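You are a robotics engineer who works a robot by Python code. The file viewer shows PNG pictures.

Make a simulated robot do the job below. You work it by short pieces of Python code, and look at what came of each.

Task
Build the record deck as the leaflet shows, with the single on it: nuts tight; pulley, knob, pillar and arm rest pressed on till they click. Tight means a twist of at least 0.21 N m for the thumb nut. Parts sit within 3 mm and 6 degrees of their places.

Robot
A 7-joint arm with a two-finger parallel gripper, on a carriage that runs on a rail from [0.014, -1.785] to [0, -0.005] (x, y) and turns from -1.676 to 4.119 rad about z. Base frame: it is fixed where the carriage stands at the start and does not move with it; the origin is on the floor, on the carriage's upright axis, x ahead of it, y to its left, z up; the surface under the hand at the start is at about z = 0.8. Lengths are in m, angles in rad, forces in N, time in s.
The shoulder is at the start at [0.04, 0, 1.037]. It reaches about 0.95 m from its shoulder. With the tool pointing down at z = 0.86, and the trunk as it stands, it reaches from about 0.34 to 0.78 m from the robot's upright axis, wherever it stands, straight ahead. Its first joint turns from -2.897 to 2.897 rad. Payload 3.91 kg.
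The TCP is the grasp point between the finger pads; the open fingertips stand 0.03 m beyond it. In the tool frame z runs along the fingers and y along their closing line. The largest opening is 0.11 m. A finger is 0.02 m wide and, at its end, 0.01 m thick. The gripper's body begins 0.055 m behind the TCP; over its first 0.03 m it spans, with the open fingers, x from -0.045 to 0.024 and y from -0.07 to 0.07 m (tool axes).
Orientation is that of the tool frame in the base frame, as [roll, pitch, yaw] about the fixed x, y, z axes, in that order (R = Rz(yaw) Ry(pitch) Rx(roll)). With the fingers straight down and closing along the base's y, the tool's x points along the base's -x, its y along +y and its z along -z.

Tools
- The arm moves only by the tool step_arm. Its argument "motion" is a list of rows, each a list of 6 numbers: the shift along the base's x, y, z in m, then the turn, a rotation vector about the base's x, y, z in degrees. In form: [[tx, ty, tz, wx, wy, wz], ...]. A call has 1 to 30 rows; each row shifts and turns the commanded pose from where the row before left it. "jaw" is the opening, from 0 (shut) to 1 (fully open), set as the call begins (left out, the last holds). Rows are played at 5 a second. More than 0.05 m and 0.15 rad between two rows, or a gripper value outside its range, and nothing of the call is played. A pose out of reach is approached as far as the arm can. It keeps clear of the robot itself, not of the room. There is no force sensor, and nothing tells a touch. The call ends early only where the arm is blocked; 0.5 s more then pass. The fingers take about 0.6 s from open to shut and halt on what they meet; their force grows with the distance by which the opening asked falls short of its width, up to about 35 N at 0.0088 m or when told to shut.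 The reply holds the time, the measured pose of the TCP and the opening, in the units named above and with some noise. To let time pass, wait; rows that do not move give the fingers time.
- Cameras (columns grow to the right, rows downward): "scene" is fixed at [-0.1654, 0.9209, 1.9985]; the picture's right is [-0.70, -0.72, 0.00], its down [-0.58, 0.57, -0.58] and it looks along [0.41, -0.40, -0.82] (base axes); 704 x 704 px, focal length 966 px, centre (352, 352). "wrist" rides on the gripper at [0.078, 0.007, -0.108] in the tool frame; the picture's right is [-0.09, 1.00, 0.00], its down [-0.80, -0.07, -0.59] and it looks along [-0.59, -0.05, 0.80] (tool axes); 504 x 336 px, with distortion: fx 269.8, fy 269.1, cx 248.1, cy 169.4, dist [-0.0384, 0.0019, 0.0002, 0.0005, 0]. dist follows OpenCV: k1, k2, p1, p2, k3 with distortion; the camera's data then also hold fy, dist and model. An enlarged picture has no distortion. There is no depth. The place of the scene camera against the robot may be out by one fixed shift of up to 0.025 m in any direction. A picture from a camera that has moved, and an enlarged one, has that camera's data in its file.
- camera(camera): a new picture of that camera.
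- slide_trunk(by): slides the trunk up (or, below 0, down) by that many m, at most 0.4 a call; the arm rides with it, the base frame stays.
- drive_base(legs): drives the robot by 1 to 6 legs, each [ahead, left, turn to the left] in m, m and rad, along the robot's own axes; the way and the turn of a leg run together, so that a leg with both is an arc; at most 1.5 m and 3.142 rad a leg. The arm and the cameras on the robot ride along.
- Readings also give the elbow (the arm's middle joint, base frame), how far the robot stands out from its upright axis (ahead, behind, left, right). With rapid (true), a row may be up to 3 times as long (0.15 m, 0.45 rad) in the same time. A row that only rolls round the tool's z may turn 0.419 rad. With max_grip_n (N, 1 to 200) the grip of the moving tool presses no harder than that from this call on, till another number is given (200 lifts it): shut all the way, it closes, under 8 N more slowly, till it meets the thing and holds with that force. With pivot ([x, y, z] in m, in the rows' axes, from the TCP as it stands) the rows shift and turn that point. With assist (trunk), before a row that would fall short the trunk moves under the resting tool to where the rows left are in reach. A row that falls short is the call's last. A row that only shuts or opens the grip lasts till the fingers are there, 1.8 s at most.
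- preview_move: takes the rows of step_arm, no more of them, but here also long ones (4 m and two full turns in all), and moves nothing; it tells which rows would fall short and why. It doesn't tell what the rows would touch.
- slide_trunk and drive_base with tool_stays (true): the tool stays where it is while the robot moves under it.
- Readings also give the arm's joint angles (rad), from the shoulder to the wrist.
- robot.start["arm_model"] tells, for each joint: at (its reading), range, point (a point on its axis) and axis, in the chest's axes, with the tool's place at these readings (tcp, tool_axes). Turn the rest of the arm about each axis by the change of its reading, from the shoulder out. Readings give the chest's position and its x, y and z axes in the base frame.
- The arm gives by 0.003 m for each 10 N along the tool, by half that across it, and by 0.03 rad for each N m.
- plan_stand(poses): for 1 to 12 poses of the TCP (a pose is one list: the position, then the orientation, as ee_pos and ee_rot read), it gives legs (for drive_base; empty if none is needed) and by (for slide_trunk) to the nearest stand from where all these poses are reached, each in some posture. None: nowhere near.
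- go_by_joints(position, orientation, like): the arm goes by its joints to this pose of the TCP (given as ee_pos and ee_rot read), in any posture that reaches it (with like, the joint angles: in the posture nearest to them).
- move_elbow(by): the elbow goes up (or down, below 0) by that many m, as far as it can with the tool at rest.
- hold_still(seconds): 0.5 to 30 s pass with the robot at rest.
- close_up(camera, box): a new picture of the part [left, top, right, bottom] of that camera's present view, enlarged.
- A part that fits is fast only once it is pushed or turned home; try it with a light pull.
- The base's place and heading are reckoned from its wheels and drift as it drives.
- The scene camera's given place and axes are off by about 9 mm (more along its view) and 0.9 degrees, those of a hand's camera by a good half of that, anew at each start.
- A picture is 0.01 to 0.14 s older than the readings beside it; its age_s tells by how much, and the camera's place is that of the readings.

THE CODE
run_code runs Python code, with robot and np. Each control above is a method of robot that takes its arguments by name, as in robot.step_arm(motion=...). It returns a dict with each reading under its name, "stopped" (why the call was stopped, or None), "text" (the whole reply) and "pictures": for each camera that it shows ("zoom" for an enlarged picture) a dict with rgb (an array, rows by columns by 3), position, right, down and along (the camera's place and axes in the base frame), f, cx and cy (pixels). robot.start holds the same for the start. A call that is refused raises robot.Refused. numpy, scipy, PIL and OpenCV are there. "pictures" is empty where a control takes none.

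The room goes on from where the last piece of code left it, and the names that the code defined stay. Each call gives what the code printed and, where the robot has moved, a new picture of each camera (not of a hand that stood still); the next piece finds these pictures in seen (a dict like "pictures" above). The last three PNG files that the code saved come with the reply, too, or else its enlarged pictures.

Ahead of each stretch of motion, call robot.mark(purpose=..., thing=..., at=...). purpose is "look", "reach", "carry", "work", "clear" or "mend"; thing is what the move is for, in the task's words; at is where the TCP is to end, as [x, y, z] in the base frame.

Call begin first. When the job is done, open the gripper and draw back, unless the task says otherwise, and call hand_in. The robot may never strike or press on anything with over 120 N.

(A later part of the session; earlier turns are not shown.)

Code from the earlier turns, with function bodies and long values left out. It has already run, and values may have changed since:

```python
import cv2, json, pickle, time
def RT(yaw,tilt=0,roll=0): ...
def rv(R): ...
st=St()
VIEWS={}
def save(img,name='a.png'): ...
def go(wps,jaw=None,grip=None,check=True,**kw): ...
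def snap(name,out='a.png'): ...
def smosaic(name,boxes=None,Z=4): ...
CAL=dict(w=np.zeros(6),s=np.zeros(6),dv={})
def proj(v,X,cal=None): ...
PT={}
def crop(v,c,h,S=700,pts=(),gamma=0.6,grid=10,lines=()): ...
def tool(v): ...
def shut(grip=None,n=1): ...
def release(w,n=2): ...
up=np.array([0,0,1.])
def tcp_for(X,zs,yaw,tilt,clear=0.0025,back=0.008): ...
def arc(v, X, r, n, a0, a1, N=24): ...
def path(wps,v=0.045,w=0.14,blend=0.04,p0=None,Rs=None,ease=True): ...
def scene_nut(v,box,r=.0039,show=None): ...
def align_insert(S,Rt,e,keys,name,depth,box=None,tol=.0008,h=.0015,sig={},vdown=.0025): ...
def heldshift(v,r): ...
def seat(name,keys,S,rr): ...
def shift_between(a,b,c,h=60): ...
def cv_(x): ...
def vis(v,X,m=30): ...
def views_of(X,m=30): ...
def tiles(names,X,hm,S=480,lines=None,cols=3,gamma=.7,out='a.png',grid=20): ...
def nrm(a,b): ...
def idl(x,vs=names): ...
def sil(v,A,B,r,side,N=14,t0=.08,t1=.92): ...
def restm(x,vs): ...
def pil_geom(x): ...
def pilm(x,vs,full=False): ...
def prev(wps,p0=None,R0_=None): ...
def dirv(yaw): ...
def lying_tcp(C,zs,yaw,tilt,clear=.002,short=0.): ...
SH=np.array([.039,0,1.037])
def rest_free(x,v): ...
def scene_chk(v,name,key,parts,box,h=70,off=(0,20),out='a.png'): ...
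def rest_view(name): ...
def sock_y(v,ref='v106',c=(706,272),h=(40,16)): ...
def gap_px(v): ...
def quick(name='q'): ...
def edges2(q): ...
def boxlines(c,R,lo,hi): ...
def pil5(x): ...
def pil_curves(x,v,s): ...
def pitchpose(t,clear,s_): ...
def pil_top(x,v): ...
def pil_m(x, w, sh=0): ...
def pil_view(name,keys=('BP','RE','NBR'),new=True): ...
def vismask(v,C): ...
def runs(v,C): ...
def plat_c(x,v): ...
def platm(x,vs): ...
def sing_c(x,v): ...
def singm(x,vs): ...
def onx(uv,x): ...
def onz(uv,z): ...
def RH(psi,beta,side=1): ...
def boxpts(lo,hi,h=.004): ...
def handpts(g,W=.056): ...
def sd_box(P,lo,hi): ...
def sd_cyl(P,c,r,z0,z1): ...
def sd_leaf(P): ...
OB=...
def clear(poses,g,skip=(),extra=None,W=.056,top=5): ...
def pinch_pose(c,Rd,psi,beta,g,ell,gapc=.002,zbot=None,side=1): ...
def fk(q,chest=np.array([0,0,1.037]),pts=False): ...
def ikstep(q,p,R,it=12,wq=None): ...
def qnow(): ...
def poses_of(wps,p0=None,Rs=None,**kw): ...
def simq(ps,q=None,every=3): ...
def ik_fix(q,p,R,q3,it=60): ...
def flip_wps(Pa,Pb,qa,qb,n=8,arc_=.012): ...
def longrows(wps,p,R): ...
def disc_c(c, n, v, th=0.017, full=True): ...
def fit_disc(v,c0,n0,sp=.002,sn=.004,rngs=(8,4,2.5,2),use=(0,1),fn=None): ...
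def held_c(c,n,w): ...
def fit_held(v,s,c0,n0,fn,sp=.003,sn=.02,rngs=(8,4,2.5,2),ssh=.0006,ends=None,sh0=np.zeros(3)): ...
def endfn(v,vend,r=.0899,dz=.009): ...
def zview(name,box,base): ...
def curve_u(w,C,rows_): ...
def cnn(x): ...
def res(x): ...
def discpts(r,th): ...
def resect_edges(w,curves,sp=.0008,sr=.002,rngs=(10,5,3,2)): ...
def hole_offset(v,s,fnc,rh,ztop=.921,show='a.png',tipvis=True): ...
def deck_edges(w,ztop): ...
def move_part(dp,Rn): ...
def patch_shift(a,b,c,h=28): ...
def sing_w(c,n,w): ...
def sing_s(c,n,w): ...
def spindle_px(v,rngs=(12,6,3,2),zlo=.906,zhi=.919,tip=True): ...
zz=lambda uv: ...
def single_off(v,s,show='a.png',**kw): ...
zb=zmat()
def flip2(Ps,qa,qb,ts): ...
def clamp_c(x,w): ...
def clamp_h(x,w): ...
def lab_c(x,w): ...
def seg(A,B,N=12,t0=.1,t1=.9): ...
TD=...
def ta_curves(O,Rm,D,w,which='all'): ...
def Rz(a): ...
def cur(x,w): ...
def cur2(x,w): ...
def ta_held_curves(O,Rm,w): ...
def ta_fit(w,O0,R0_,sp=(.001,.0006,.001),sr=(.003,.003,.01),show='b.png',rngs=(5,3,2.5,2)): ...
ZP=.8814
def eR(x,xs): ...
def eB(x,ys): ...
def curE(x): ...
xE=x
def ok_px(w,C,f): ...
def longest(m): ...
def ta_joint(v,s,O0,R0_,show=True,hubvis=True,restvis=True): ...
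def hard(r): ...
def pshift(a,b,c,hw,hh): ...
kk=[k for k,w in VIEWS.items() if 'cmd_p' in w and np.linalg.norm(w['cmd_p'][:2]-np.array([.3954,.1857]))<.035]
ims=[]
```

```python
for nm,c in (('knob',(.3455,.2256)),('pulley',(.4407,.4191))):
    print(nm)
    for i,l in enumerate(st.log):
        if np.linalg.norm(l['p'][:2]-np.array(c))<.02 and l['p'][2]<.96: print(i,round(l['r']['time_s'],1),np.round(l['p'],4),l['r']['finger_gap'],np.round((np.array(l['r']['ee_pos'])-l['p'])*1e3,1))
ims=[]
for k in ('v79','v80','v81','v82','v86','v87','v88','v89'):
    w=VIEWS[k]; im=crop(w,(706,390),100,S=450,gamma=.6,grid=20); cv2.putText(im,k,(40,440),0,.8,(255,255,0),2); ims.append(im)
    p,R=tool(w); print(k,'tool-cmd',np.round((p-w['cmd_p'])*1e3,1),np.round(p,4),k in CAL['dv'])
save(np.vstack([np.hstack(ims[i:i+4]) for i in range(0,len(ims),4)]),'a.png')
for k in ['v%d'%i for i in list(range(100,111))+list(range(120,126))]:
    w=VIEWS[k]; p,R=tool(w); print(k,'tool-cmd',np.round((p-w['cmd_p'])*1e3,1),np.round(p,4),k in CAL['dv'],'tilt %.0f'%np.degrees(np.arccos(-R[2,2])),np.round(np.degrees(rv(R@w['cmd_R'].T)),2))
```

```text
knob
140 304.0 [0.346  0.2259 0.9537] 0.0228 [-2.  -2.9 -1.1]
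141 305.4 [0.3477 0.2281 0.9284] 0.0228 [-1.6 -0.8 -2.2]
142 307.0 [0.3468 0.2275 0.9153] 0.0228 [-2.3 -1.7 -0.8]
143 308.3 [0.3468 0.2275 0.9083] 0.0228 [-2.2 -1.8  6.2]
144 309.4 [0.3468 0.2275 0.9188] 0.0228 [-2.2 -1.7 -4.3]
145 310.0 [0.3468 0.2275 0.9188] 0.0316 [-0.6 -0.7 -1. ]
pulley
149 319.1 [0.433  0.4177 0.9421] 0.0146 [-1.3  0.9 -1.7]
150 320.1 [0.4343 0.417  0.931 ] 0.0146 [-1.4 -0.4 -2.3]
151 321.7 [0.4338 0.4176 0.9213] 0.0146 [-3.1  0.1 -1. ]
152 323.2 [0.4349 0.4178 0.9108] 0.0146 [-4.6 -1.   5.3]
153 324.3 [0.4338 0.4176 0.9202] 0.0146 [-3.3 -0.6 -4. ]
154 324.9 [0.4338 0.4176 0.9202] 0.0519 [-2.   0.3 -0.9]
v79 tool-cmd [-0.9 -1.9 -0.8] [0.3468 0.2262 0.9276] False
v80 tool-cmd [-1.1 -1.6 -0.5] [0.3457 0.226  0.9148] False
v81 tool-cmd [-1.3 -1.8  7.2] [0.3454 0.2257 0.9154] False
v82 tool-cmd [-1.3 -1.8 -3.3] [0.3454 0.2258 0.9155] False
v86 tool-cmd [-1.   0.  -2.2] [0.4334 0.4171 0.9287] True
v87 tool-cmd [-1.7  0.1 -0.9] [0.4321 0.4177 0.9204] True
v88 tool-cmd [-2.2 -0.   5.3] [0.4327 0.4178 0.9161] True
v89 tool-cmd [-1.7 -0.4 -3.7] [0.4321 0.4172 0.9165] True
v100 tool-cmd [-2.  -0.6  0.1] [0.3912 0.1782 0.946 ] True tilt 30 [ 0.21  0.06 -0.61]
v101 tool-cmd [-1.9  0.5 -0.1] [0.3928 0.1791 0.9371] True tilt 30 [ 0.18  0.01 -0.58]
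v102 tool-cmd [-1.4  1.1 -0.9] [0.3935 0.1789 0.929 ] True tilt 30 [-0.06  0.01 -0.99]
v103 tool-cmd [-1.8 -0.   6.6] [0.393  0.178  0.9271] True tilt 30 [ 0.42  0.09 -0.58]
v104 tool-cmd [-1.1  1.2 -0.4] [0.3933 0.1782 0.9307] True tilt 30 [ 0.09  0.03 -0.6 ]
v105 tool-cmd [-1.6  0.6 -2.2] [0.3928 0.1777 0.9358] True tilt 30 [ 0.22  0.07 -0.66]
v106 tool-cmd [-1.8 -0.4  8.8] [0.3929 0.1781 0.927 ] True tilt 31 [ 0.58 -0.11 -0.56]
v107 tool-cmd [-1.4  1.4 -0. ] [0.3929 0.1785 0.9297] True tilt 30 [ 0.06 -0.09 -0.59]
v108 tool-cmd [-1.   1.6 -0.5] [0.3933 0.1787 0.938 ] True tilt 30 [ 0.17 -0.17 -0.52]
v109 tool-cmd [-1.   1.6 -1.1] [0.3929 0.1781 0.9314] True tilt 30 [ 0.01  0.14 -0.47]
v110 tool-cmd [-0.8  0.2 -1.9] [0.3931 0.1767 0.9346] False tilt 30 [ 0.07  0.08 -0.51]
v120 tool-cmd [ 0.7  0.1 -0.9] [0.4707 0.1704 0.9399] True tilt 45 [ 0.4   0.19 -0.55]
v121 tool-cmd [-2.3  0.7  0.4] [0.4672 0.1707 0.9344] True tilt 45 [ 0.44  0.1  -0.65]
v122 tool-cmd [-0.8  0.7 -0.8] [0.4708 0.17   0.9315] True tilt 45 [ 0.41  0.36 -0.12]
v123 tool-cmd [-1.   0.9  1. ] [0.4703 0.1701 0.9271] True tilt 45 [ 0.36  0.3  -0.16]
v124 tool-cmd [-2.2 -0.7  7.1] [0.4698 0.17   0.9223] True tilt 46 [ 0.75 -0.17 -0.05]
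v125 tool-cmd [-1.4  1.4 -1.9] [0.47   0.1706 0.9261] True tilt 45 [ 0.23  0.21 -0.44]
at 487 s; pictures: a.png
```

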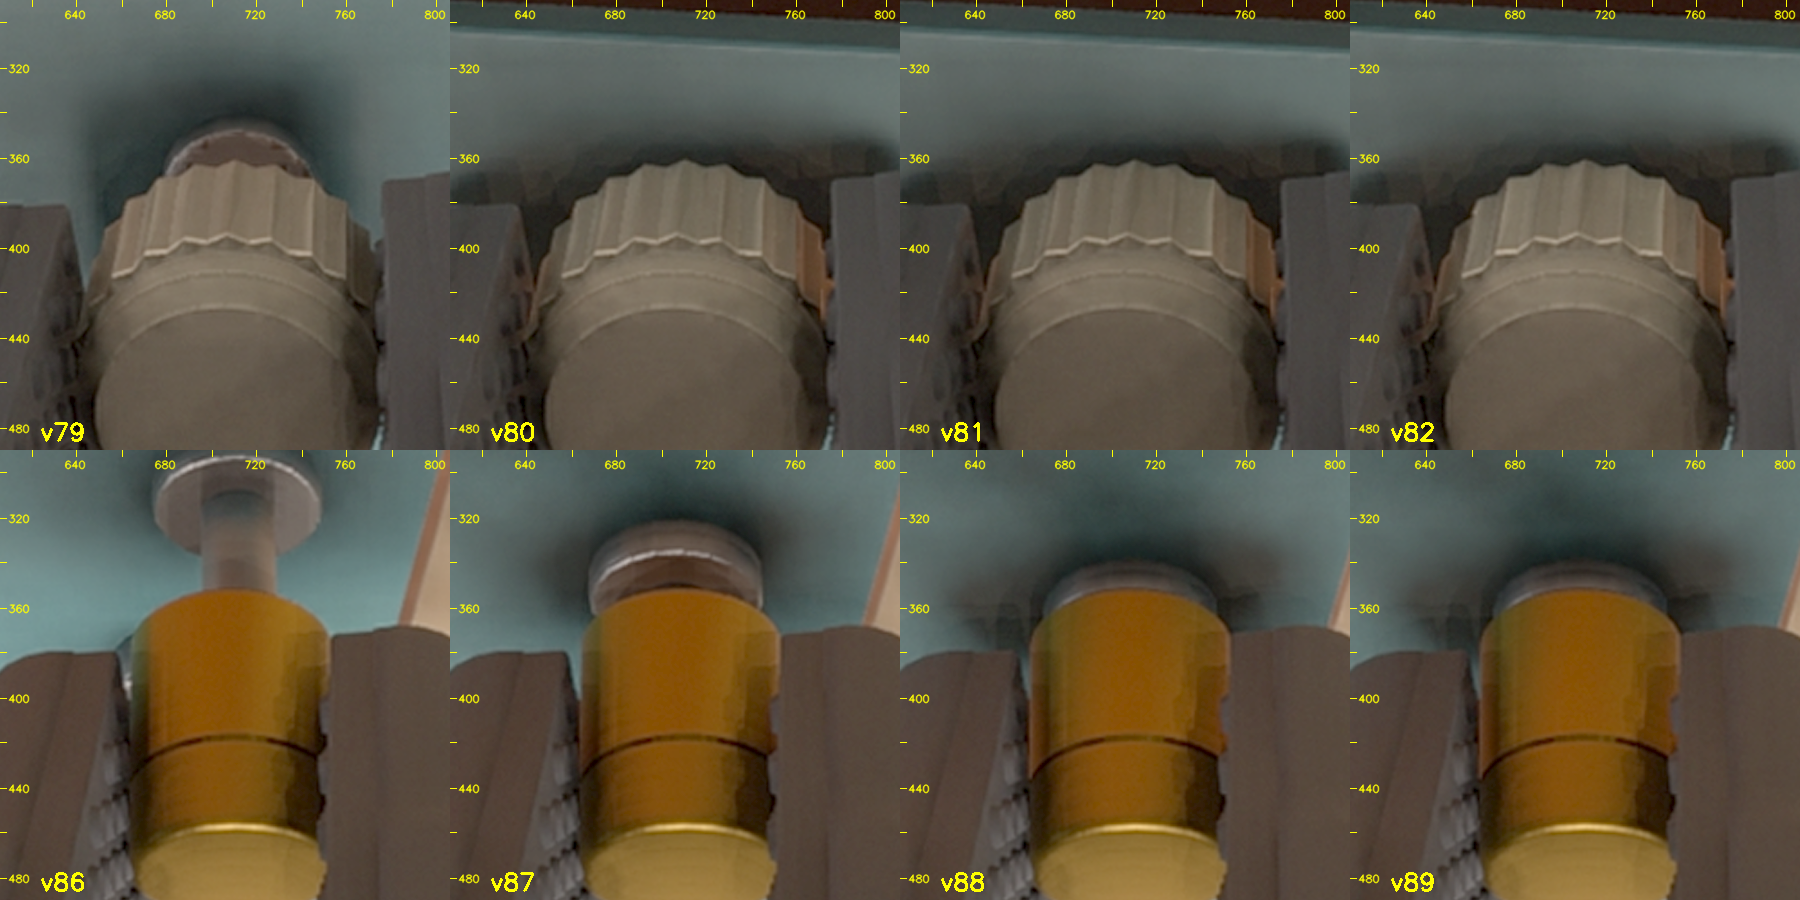

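```python
sa=VIEWS['s155']
def prof(w,P,N,rng=3,step=.1):
    t=np.arange(-rng,rng+1e-9,step); g=w['rgb'].astype(np.float32).mean(2)
    X=(P[:,None,0]+t[None]*N[:,None,0]).astype(np.float32); Y=(P[:,None,1]+t[None]*N[:,None,1]).astype(np.float32)
    return t,cv2.remap(g,X,Y,cv2.INTER_CUBIC).mean(0)
def edgepos(w,P,N,rng=2.5):
    t,y=prof(w,P,N,rng); d=np.abs(np.gradient(y)); i=d.argmax(); m=d>d[i]*.5; return (t[m]*d[m]).sum()/d[m].sum()
c=PT['PI']
def nrm(P):
    T=np.gradient(P,axis=0); N=np.c_[T[:,1],-T[:,0]]; return N/np.linalg.norm(N,axis=1)[:,None]
feats={}
for nm,C in dict(foot_near=arc(sa,np.r_[c[:2],.8912],.0109,up,-20,20,14),foot_a=arc(sa,np.r_[c[:2],.8912],.0109,up,35,65,10),foot_b=arc(sa,np.r_[c[:2],.8912],.0109,up,-65,-35,10)).items():
    P=proj(sa,C); N=nrm(P); N*=np.sign(N[:,1:2]); feats[nm]=(P,N)
for z0,z1 in ((.894,.899),(.908,.913)):
    a,b=[proj(sa,sil(sa,np.r_[c[:2],z0],np.r_[c[:2],z1],.0109,k,N=8)) for k in(1,-1)]; P=a if a[0,0]<b[0,0] else b
    feats['left%.3f'%z0]=(P,np.tile([1.,0],(len(P),1)))
for k in ('s151','s154','s155','s156','s157','s158'):
    print(k,{nm:round(float(edgepos(VIEWS[k],*pn)),2) for nm,pn in feats.items()})
print({nm:np.round(pn[0].mean(0)) for nm,pn in feats.items()})
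for d in np.eye(3): print(np.round(proj(sa,c+d*.001)-proj(sa,c),2))
```

```text
s151 {'foot_near': -1.15, 'foot_a': -0.6, 'foot_b': -1.16, 'left0.894': 0.54, 'left0.908': 0.56}
s154 {'foot_near': -0.08, 'foot_a': -0.6, 'foot_b': -1.15, 'left0.894': 0.58, 'left0.908': 0.66}
s155 {'foot_near': -0.52, 'foot_a': -0.55, 'foot_b': -1.15, 'left0.894': 0.6, 'left0.908': 0.6}
s156 {'foot_near': -0.98, 'foot_a': -0.59, 'foot_b': -2.16, 'left0.894': 1.0, 'left0.908': 1.73}
s157 {'foot_near': -1.03, 'foot_a': -1.43, 'foot_b': -1.59, 'left0.894': 0.19, 'left0.908': 0.27}
s158 {'foot_near': -0.5, 'foot_a': -0.6, 'foot_b': -1.6, 'left0.894': 0.07, 'left0.908': 0.89}
{'foot_near': array([1595., 1067.]), 'foot_a': array([1617., 1061.]), 'foot_b': array([1574., 1058.]), 'left0.894': array([1569., 1035.]), 'left0.908': array([1570., 1010.])}
[-1.91 -1.45]
[-1.87  1.37]
[ 0.14 -1.8 ]
at 487 s; pictures: none, as the robot has not moved
```

```python
for k in ('arm_tube','arm_head','arm_sad','arm_hub','arm_tail'): OB.pop(k)
cx,cy=PT['PI'][:2]
OB['ta_tube']=(sd_box,np.array([cx-.124,cy-.004,.920]),np.array([cx-.01,cy+.004,.928]))
OB['ta_head']=(sd_box,np.array([cx-.151,cy-.008,.914]),np.array([cx-.123,cy+.008,.929]))
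OB['ta_sad']=(sd_box,np.array([cx-.086,cy-.0104,.914]),np.array([cx-.074,cy+.0104,.929]))
OB['ta_tail']=(sd_box,np.array([cx+.01,cy-.005,.914]),np.array([cx+.048,cy+.005,.921]))
OB['ta_pin']=(sd_cyl,np.array([cx+.034,cy]),.003,.914,.945)
OB['pillar']=(sd_cyl,np.array([cx,cy]),.011,.88,.932); OB['sockP']=(sd_cyl,np.array([cx,cy]),.0142,.88,.8912); OB.pop('pillarpin')
Rp=RT(.4,30); Cc=np.array([cx,cy,.9118]); Pp=Cc+.0095*Rp[:,0]-(st.ztip-.011)*Rp[:,2]-Rp@np.array([0,-.0003,0]); print(Pp)
e=np.array([-.0016,.0002,0])
W=[(Pp-e,Rp)]
ps=poses_of(W,v=.008,w=.09); print(len(ps)); print(clear(ps,.033,top=10)); print(clear(ps[-1:],.022,top=10)); simq(ps)
print(robot.preview_move(motion=path(W,v=.008,w=.09))['text'])
```

```text
[0.4589 0.1855 0.9216]
8
f-/sockP 4.7@7, f+/sockP 4.8@7, f-/pillar 5.3@3, f+/pillar 5.6@7, f+/plate 11.1@7, f-/plate 11.1@7, f-/ta_tube 12.2@0, f+/ta_tube 12.4@7, f+/platter 13.7@2, f-/ta_tail 13.8@7
f-/pillar -0.1, f+/pillar 0.1, f-/sockP 1.4, f+/sockP 1.4, f+/ta_tube 6.9, f-/ta_tube 7.0, f-/ta_tail 9.8, f+/ta_tail 10.1, f+/plate 11.1, f-/plate 11.1
0 [0.454 0.186 0.942] [-1.22  0.55 -0.98  2.02  0.6   0.84 -0.1 ] dq 0.05 err 0.0 elbow [0.14 0.19 1.35]
3 [0.457 0.185 0.932] [-1.32  0.5  -1.    2.17  0.66  0.49 -0.12] dq 0.12 err 0.0 elbow [0.12 0.18 1.36]
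6 [0.46  0.185 0.922] [-1.31  0.45 -0.9   2.29  0.75  0.15 -0.19] dq 0.08 err 0.0 elbow [0.12 0.17 1.37]
7 [0.461 0.185 0.922] [-1.3   0.45 -0.88  2.3   0.76  0.12 -0.19] dq 0.03 err 0.0 elbow [0.12 0.17 1.37]
every row is in reach
at 487 s; pictures: scene, wrist
```

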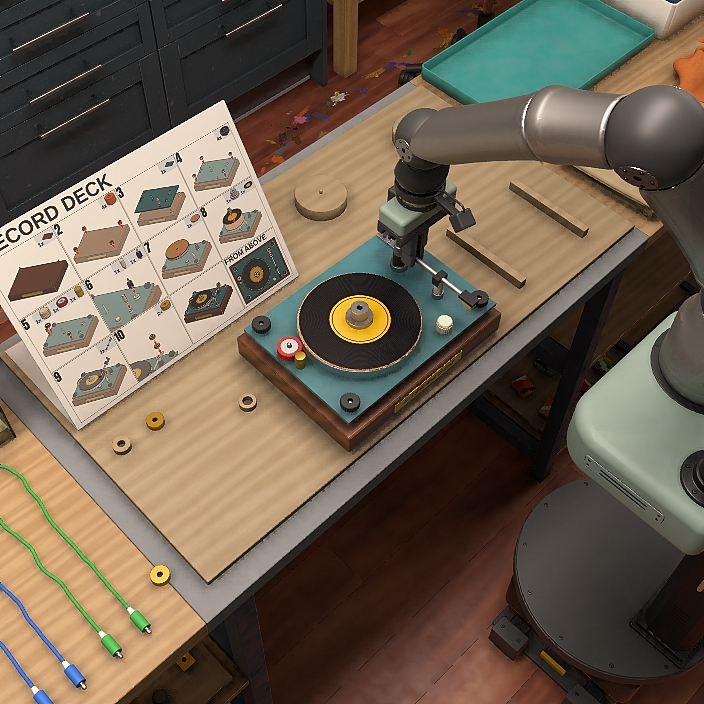

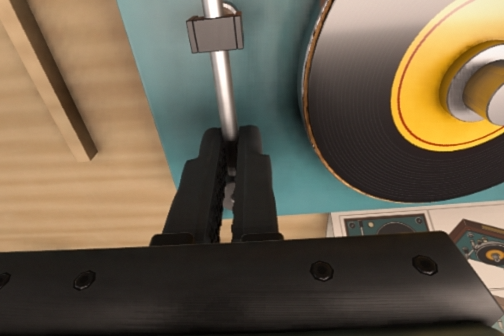

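```python
Rp=RT(.4,22); Cc=np.array([cx,cy,.9115]); Pp=Cc+.0095*Rp[:,0]-(st.ztip-.012)*Rp[:,2]-Rp@np.array([0,-.0003,0]); print(Pp)
W=[(Pp-e,Rp)]; ps=poses_of(W,v=.008,w=.09); print(clear(ps,.033,top=6)); print(clear(ps[-1:],.022,top=6))
robot.mark(purpose='clear',thing='tonearm',at=[float(a) for a in st.p])
r=release(.033); print(r['finger_gap'])
v=snap('v159'); s=smosaic('s159',[(340,190)])
for k in ('s155','s158','s159'):
    print(k,{nm:round(float(edgepos(VIEWS[k],*pn)),2) for nm,pn in feats.items()})
save(np.hstack([crop(s,proj(s,PT['PI']),70,S=600,gamma=.55),crop(s,proj(s,PT['RE']),85,S=600,gamma=.55)]),'b.png')
```

```text
[0.4608 0.1855 0.9225]
f-/pillar 5.3@2, f-/sockP 5.4@5, f+/sockP 5.5@5, f+/pillar 5.6@5, f+/plate 11.7@5, f-/plate 11.7@5
f-/pillar -0.1, f+/pillar 0.1, f-/sockP 2.7, f+/sockP 2.7, f+/ta_tube 6.9, f-/ta_tube 7.0
0.0325
s155 {'foot_near': -0.52, 'foot_a': -0.55, 'foot_b': -1.15, 'left0.894': 0.6, 'left0.908': 0.6}
s158 {'foot_near': -0.5, 'foot_a': -0.6, 'foot_b': -1.6, 'left0.894': 0.07, 'left0.908': 0.89}
s159 {'foot_near': 2.33, 'foot_a': 0.27, 'foot_b': -1.51, 'left0.894': 0.39, 'left0.908': 0.9}
at 487 s; pictures: scene, wrist, a.png, b.png
```

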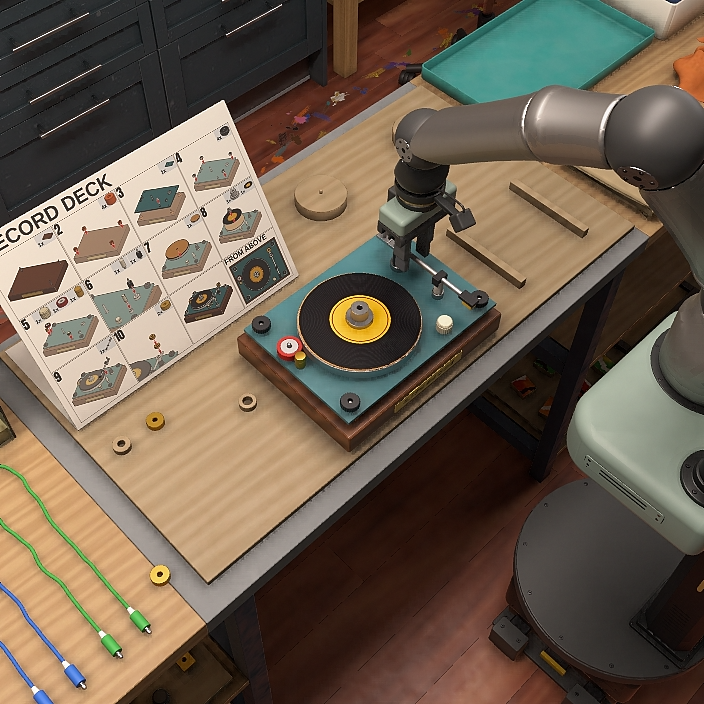

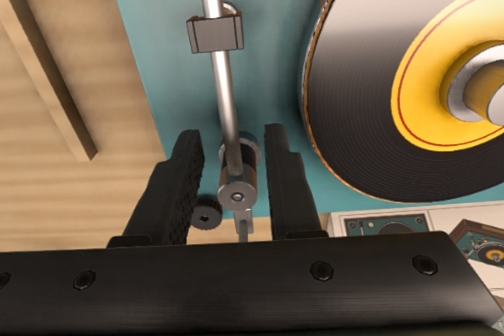

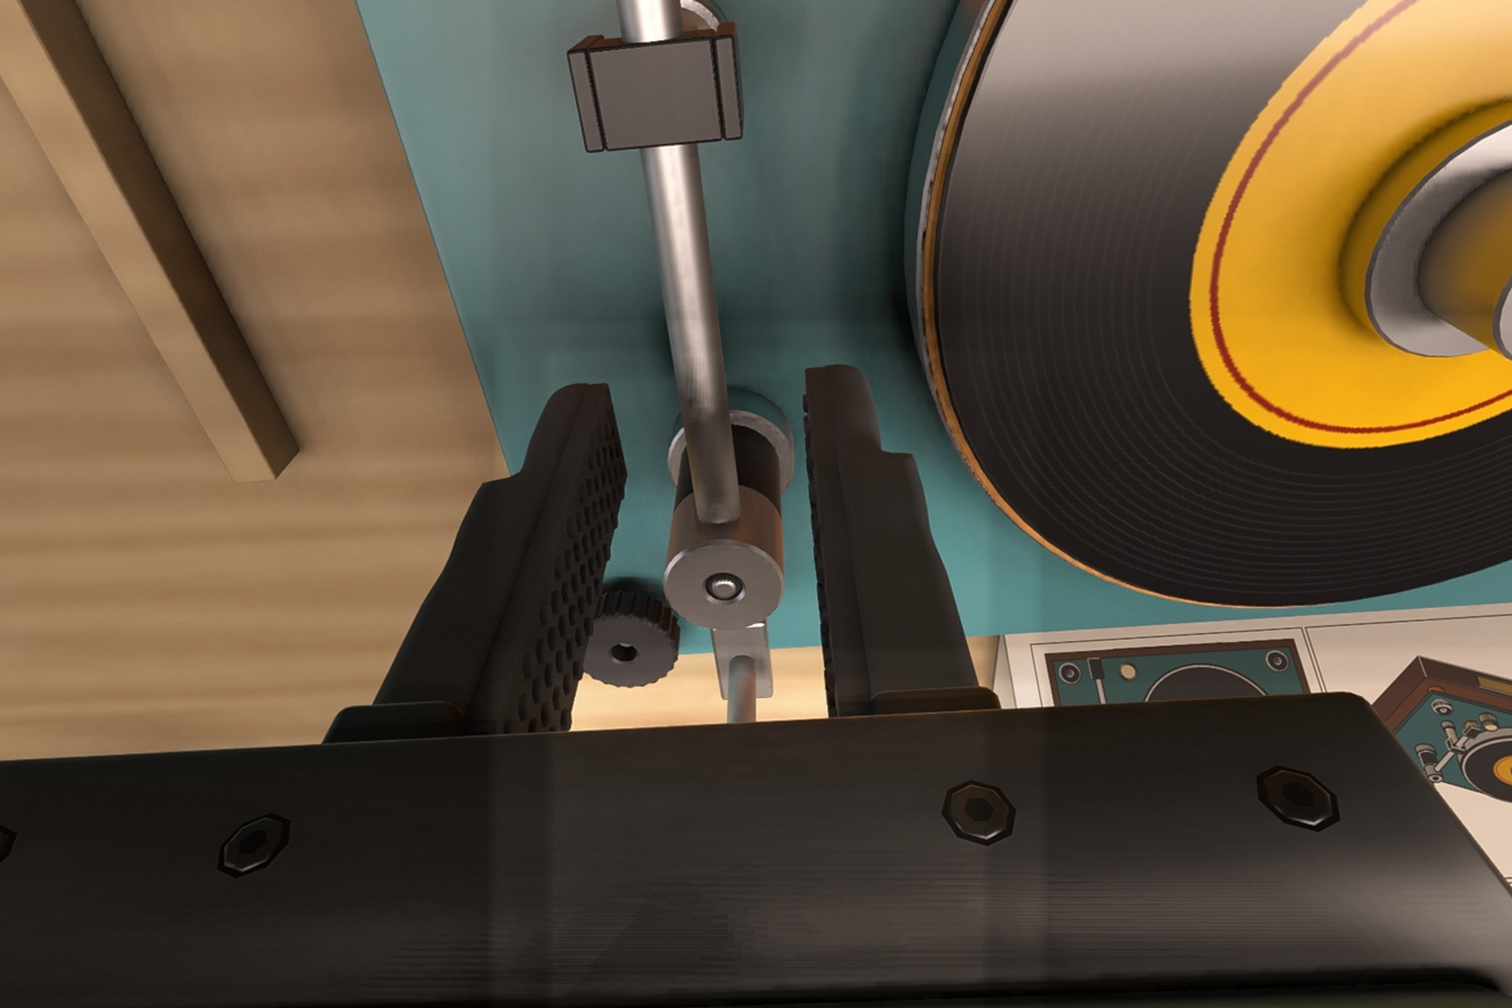

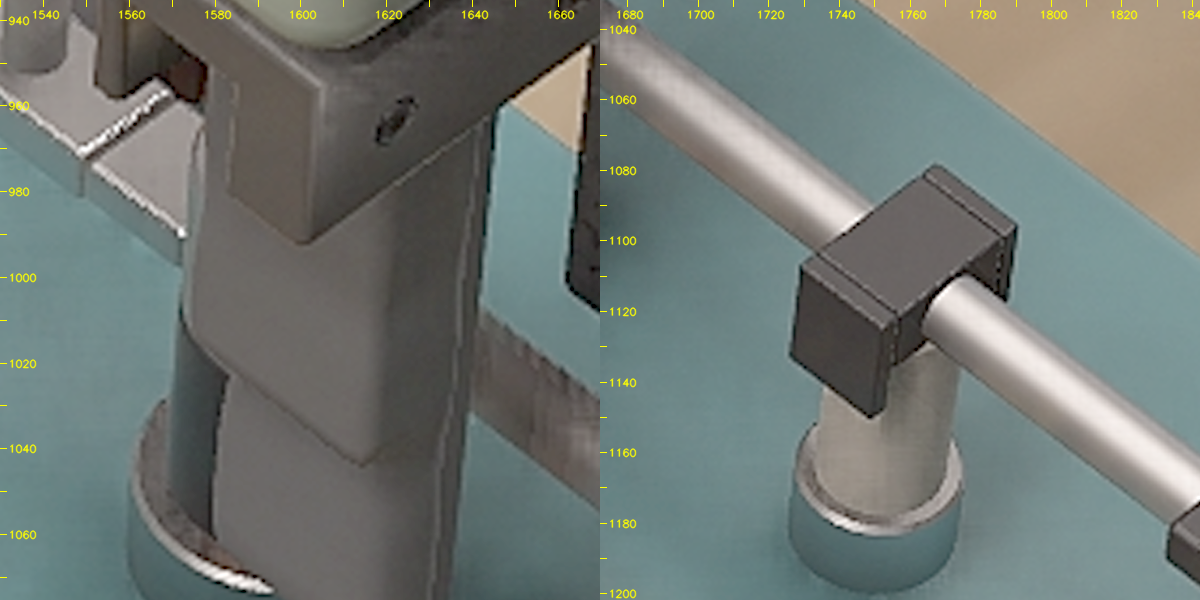

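```python
robot.mark(purpose='reach',thing='pillar',at=[float(a) for a in Pp])
r=go([(Pp-e+np.array([0,0,.001]),Rp)],v=.008,w=.09)
v=snap('v160'); s=smosaic('s160',[(340,190)])
save(crop(s,proj(s,PT['PI']),110,S=700,gamma=.55),'b.png')
```

```text
t 489.1 cmd [0.4624 0.1853 0.9235] cam-cmd [-1.  -0.6 -1.2] ee-cmd [-4.2 -0.2 -1.3] rot [ 1.  -0.7 -6.6] gap 0.0325 q [-1.3, 0.483, -0.942, 2.224, 0.695, 0.332, -0.143] chest 1.0383
at 489 s; pictures: scene, wrist, a.png, b.png
```

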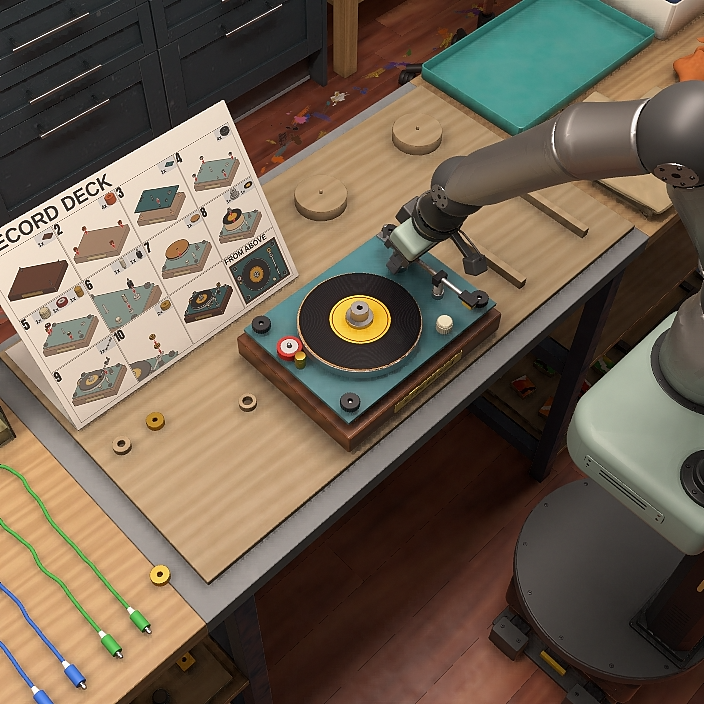

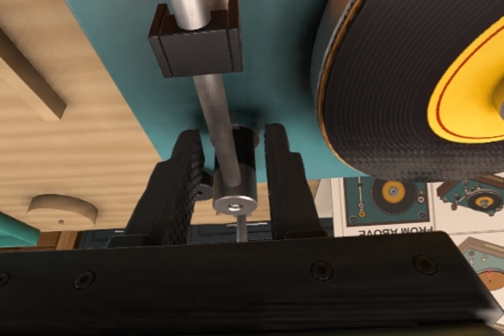

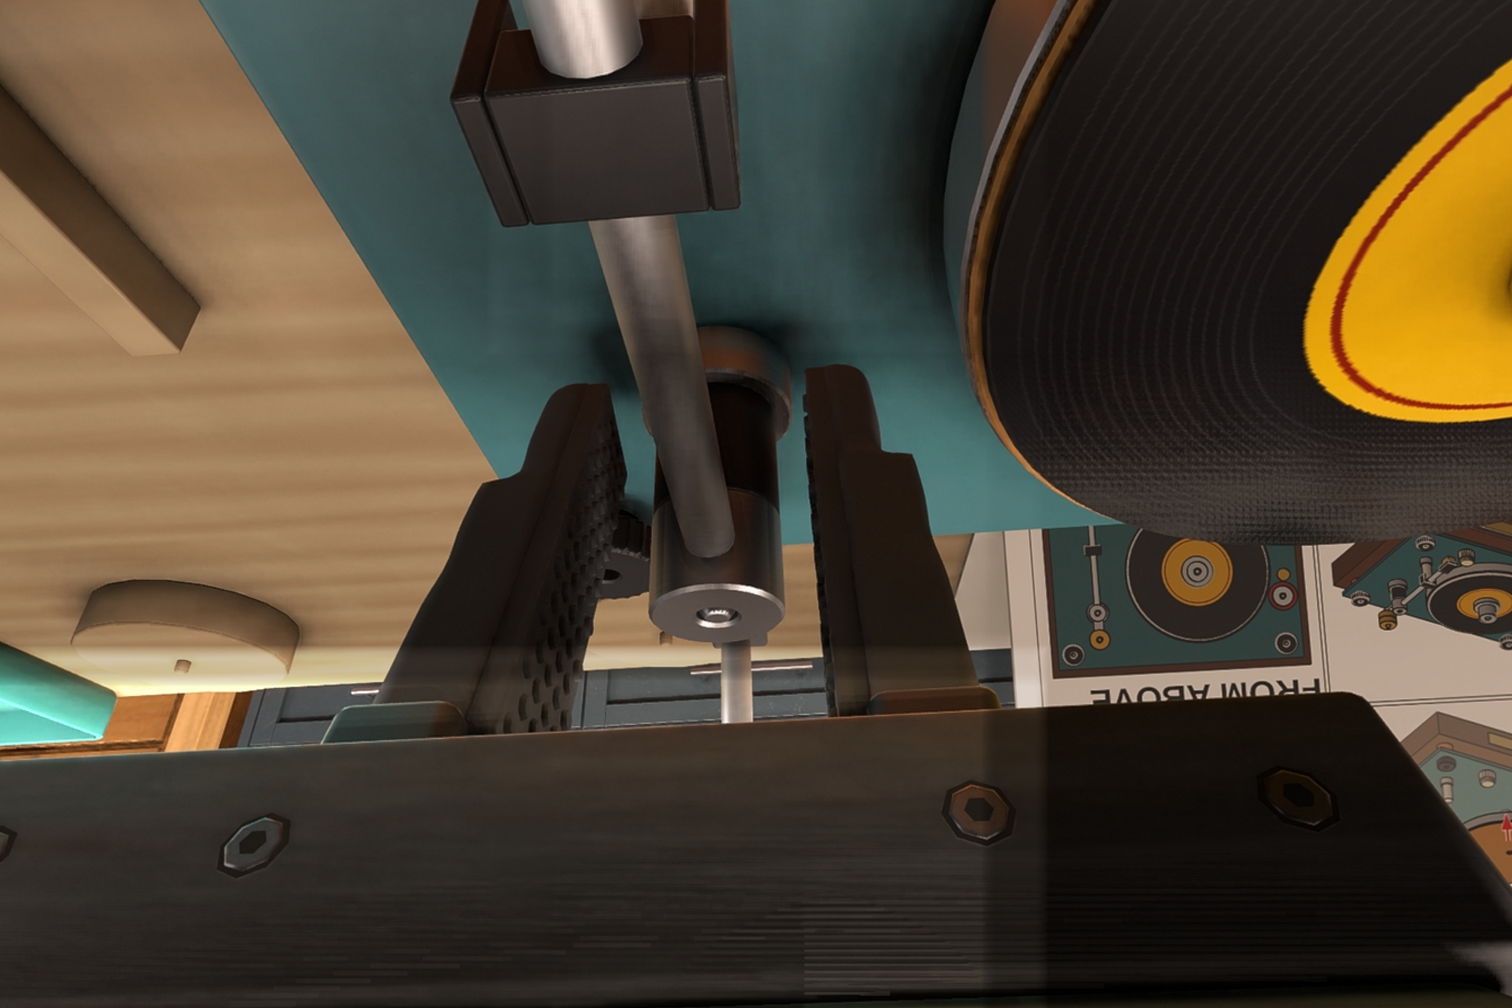

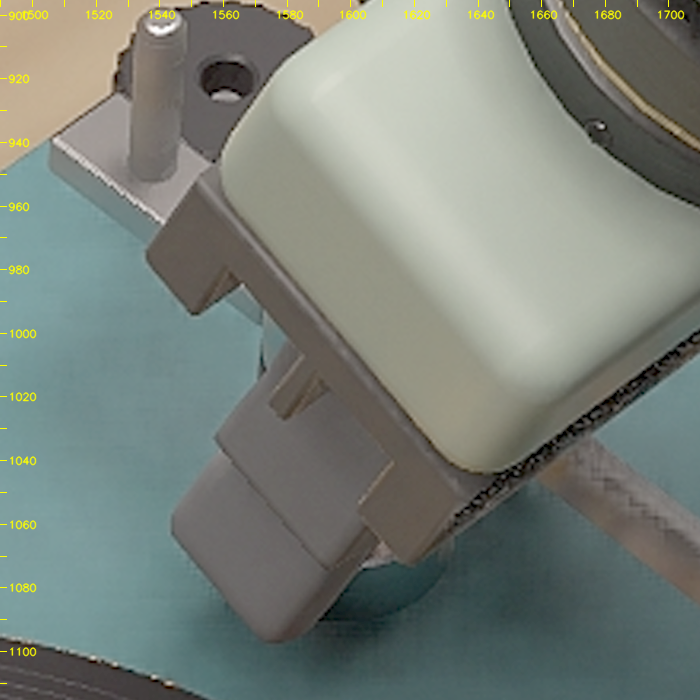

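```python
def pil_curves(w):
    O=np.array([cx-.0003,cy+.0002,.914]); Rm=Rz(np.pi-.002); C=ta_curves(O,Rm,TD,w)
    out=[C['side1'],C['side-1'],C['back'],arc(w,O+.018*up,.0103,up,70,290,24),C['tube1'][8:],C['tube-1'][8:]]
    for k in(1,-1): out.append(sil(w,O+.001*up,O+.016*up,.0109,k,N=12))
    a,b=[arc(w,np.array([cx,cy,ZP]),.0141,up,*t,12) for t in((0,60),(-60,0))]; out.append(a if proj(w,a).mean(0)[0]>proj(w,b).mean(0)[0] else b)
    out.append(eR(xE+np.array([.0003,0,0]),np.linspace(.39,.52,20)))
    return out
def pil_meas(w,show='a.png',rngs=(14,8,4,2.5,2)):
    resect_edges(w,pil_curves(w),rngs=rngs); p,R=tool(w)
    print('true-cmd',np.round((p-w['cmd_p'])*1e3,2),'pillar pt in tool',np.round(R.T@(np.array([cx,cy,.905])-p)*1e3,2))
    if show: save(np.hstack([crop(w,(715,480),170,S=700,gamma=.42,lines=[proj(w,c) for c in pil_curves(w)]),crop(w,(600,160),170,S=700,gamma=.5,lines=[proj(w,c) for c in pil_curves(w)])]),show)
    return p,R
p,R=pil_meas(v)
for k in ('v124','v125'):
    p_,R_=tool(VIEWS[k]); print(k,np.round(R_.T@(np.array([cx+.0006,cy,.905])-p_)*1e3,2))
```

```text
dv [ 0.11 -0.18  0.63  0.7   9.17  7.91] med 0.26
true-cmd [-1.47  0.19 -1.56] pillar pt in tool [-7.33 -0.33 21.14]
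v124 [ 0.86 -0.66 23.97]
v125 [ 3.79 -0.64 26.2 ]
at 489 s; pictures: a.png
```

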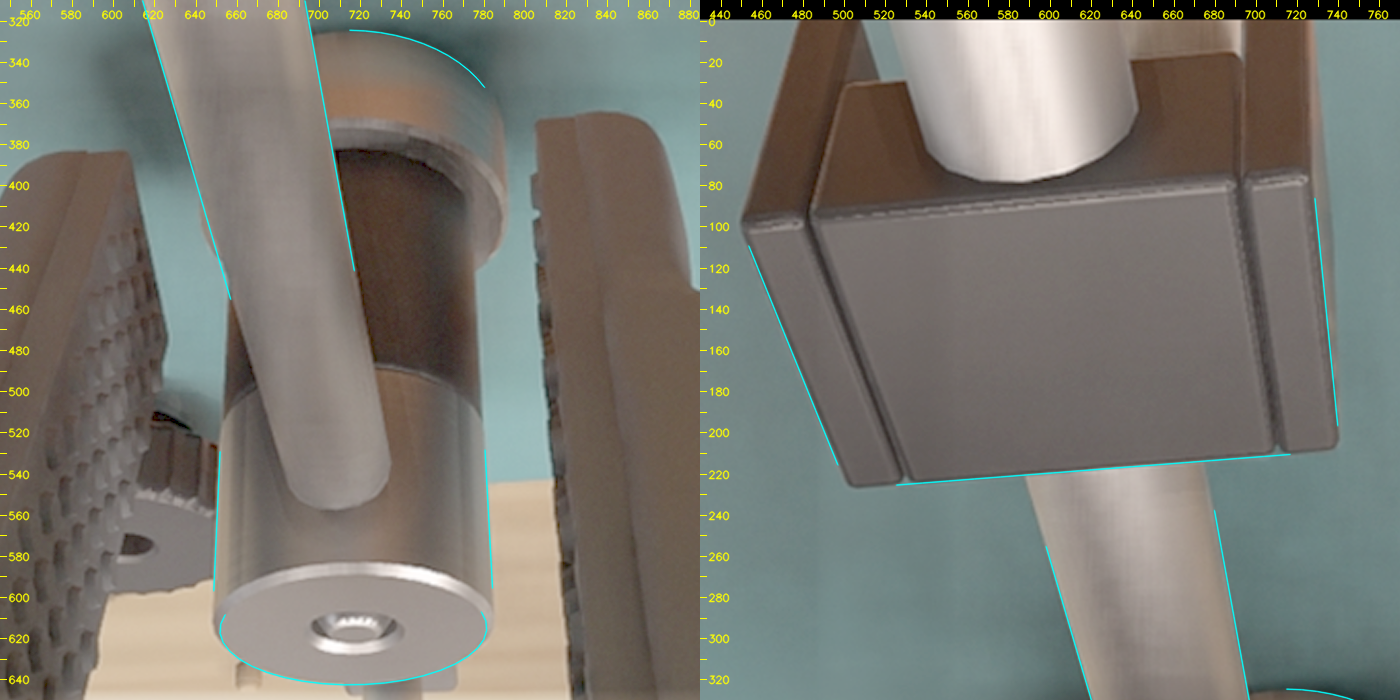

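```python
robot.mark(purpose='work',thing='pillar',at=[float(a) for a in st.p+.005*up])
r=shut(5)
v1_=snap('v161',None)
r=go([(st.p+np.array([-.0002,0,.005]),Rp)],v=.0015)
v=snap('v162',None)
save(np.hstack([crop(w,(715,470),170,S=600,gamma=.42) for w in (VIEWS['v160'],v1_,v)]),'a.png')
```

```text
t 490.2 cmd [0.4624 0.1853 0.9235] cam-cmd [-1.  -0.4 -1.2] ee-cmd [-4.2 -0.1 -1.3] rot [ 1.4 -0.5 -6.3] gap 0.0214 q [-1.3, 0.483, -0.941, 2.224, 0.696, 0.332, -0.145] chest 1.0383
t 491.6 cmd [0.4622 0.1853 0.9285] cam-cmd [-1.2 -0.7 -2.3] ee-cmd [-1.2  0.6 -0.8] rot [ 1.4  0.2 -5.5] gap 0.0216 q [-1.326, 0.49, -0.976, 2.217, 0.71, 0.354, -0.157] chest 1.0383
at 492 s; pictures: scene, wrist, a.png
```

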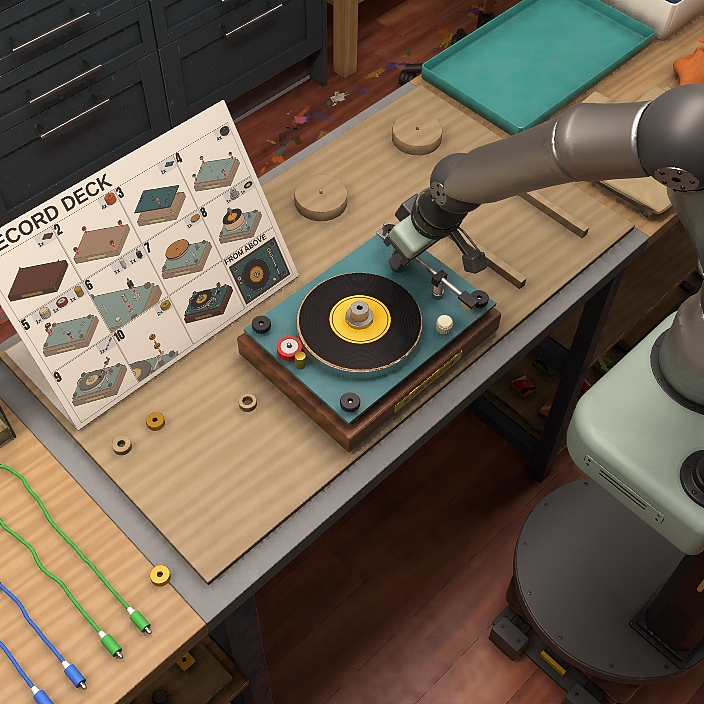

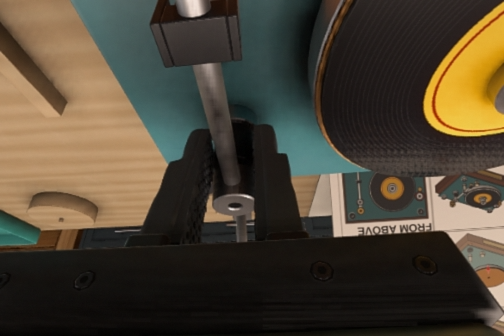

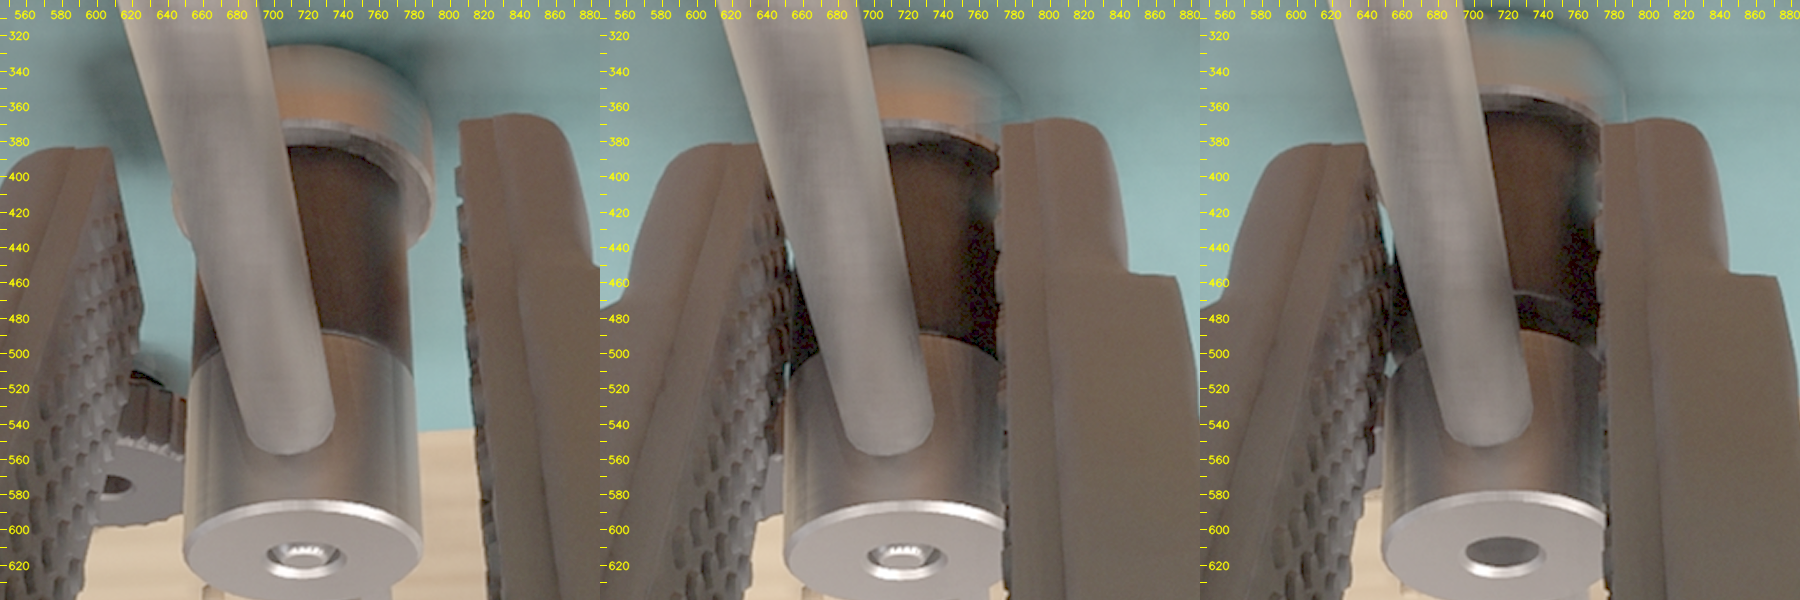

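```python
print(st.p, len(st.log), st.last['time_s'], st.last['finger_gap'])
s=smosaic('s162',[(340,190)])
save(np.vstack([np.hstack([crop(VIEWS[k],proj(s,PT['RE']),70,S=600,gamma=.55) for k in('s160','s162')]),np.hstack([crop(VIEWS[k],(735,375),55,S=600,gamma=.4) for k in('v161','v162')])]),'a.png')
```

```text
[0.4622 0.1853 0.9285] 250 491.6 0.0216
at 492 s; pictures: a.png
```

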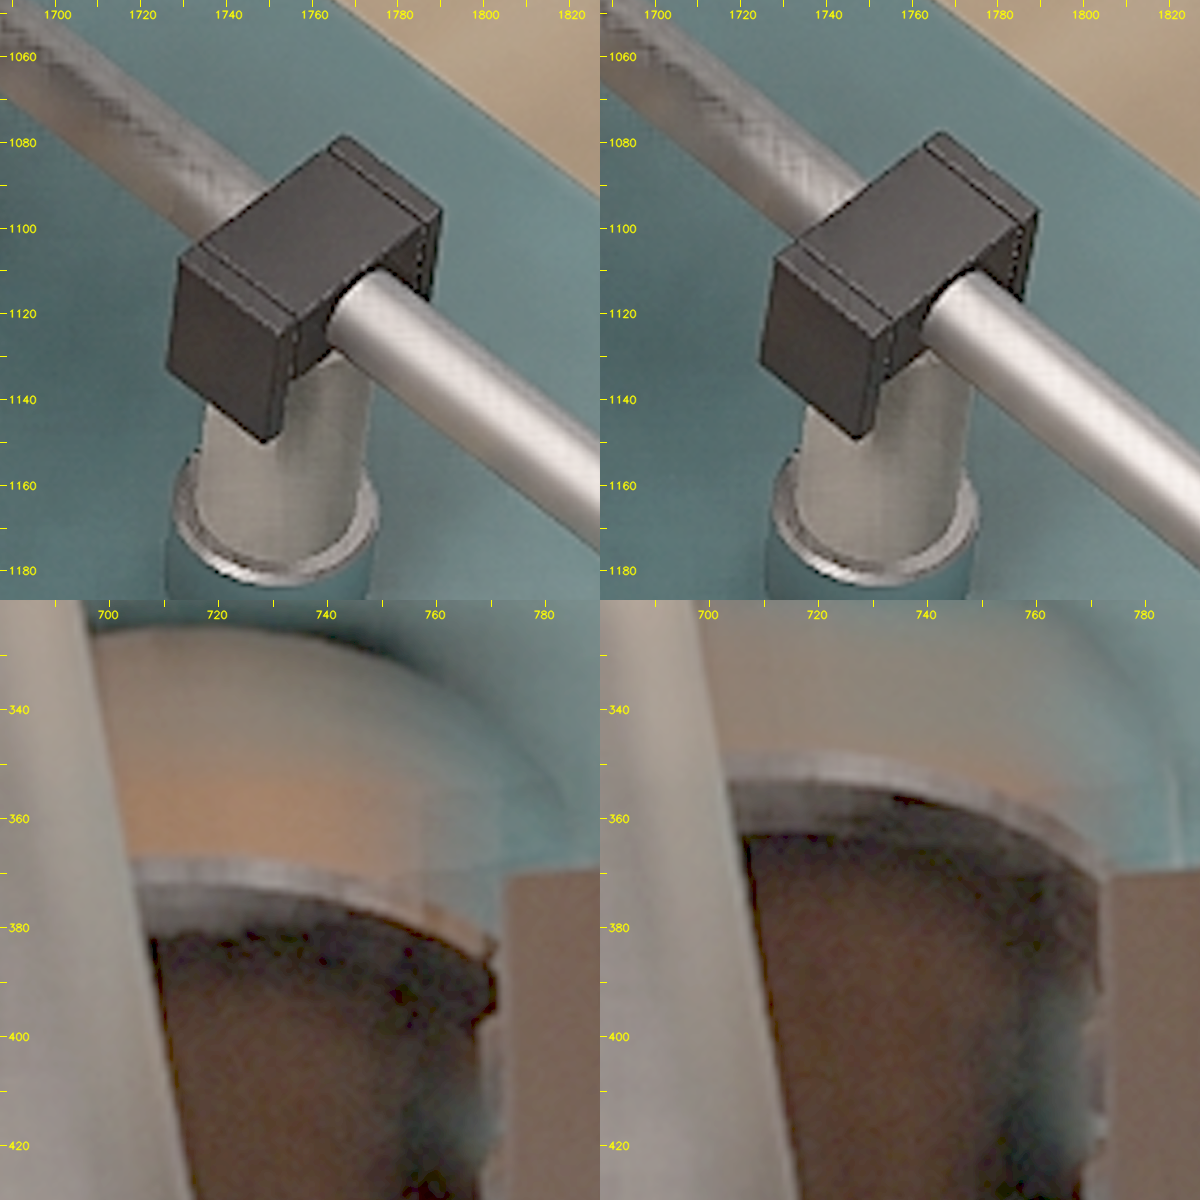

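```python
robot.mark(purpose='work',thing='tonearm',at=[float(a) for a in st.p-.005*up])
r=go([(st.p+np.array([.0001,0,-.005]),Rp)],v=.002)
robot.mark(purpose='clear',thing='tonearm',at=[float(a) for a in st.p])
r=release(.041); print(r['finger_gap'])
v=snap('v163',None); s=smosaic('s163',[(340,190)])
save(np.hstack([crop(VIEWS['v160'],(715,470),170,S=600,gamma=.42),crop(v,(715,470),170,S=600,gamma=.42),crop(s,proj(s,PT['RE']),70,S=600,gamma=.55)]),'a.png')
X1=PT['cw1'].copy(); OB['ringR']=(sd_cyl,PT['ringR'][:2],.011,.8,.8245); OB['ringP']=(sd_cyl,PT['ringP'][:2],.013,.8,.8235); OB['cw1']=(sd_cyl,X1[:2],.0135,.8,.8233)
for tl in (12,15,18):
    G,Rg=tcp_for(X1,zb,50,tl,clear=.002,back=.005); print(tl,G,np.linalg.norm(G-.205*Rg[:,2]-SH),np.linalg.norm(G+.03*up-.205*Rg[:,2]-SH))
```

```text
t 492.8 cmd [0.4623 0.1853 0.9235] cam-cmd [-0.7  1.2  1.9] ee-cmd [-2.8 -0.   0.8] rot [ 2.5 -7.2 -4.6] gap 0.0216 q [-1.319, 0.489, -0.965, 2.22, 0.716, 0.342, -0.162] chest 1.0383
0.0414
12 [0.5417 0.6025 0.8444] 0.7420647088137657 0.7429904289939923
15 [0.5409 0.6016 0.8445] 0.7304495450732403 0.7312931176153411
18 [0.5402 0.6007 0.8446] 0.7190005265860214 0.7197331495425089
at 493 s; pictures: scene, wrist, a.png
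```

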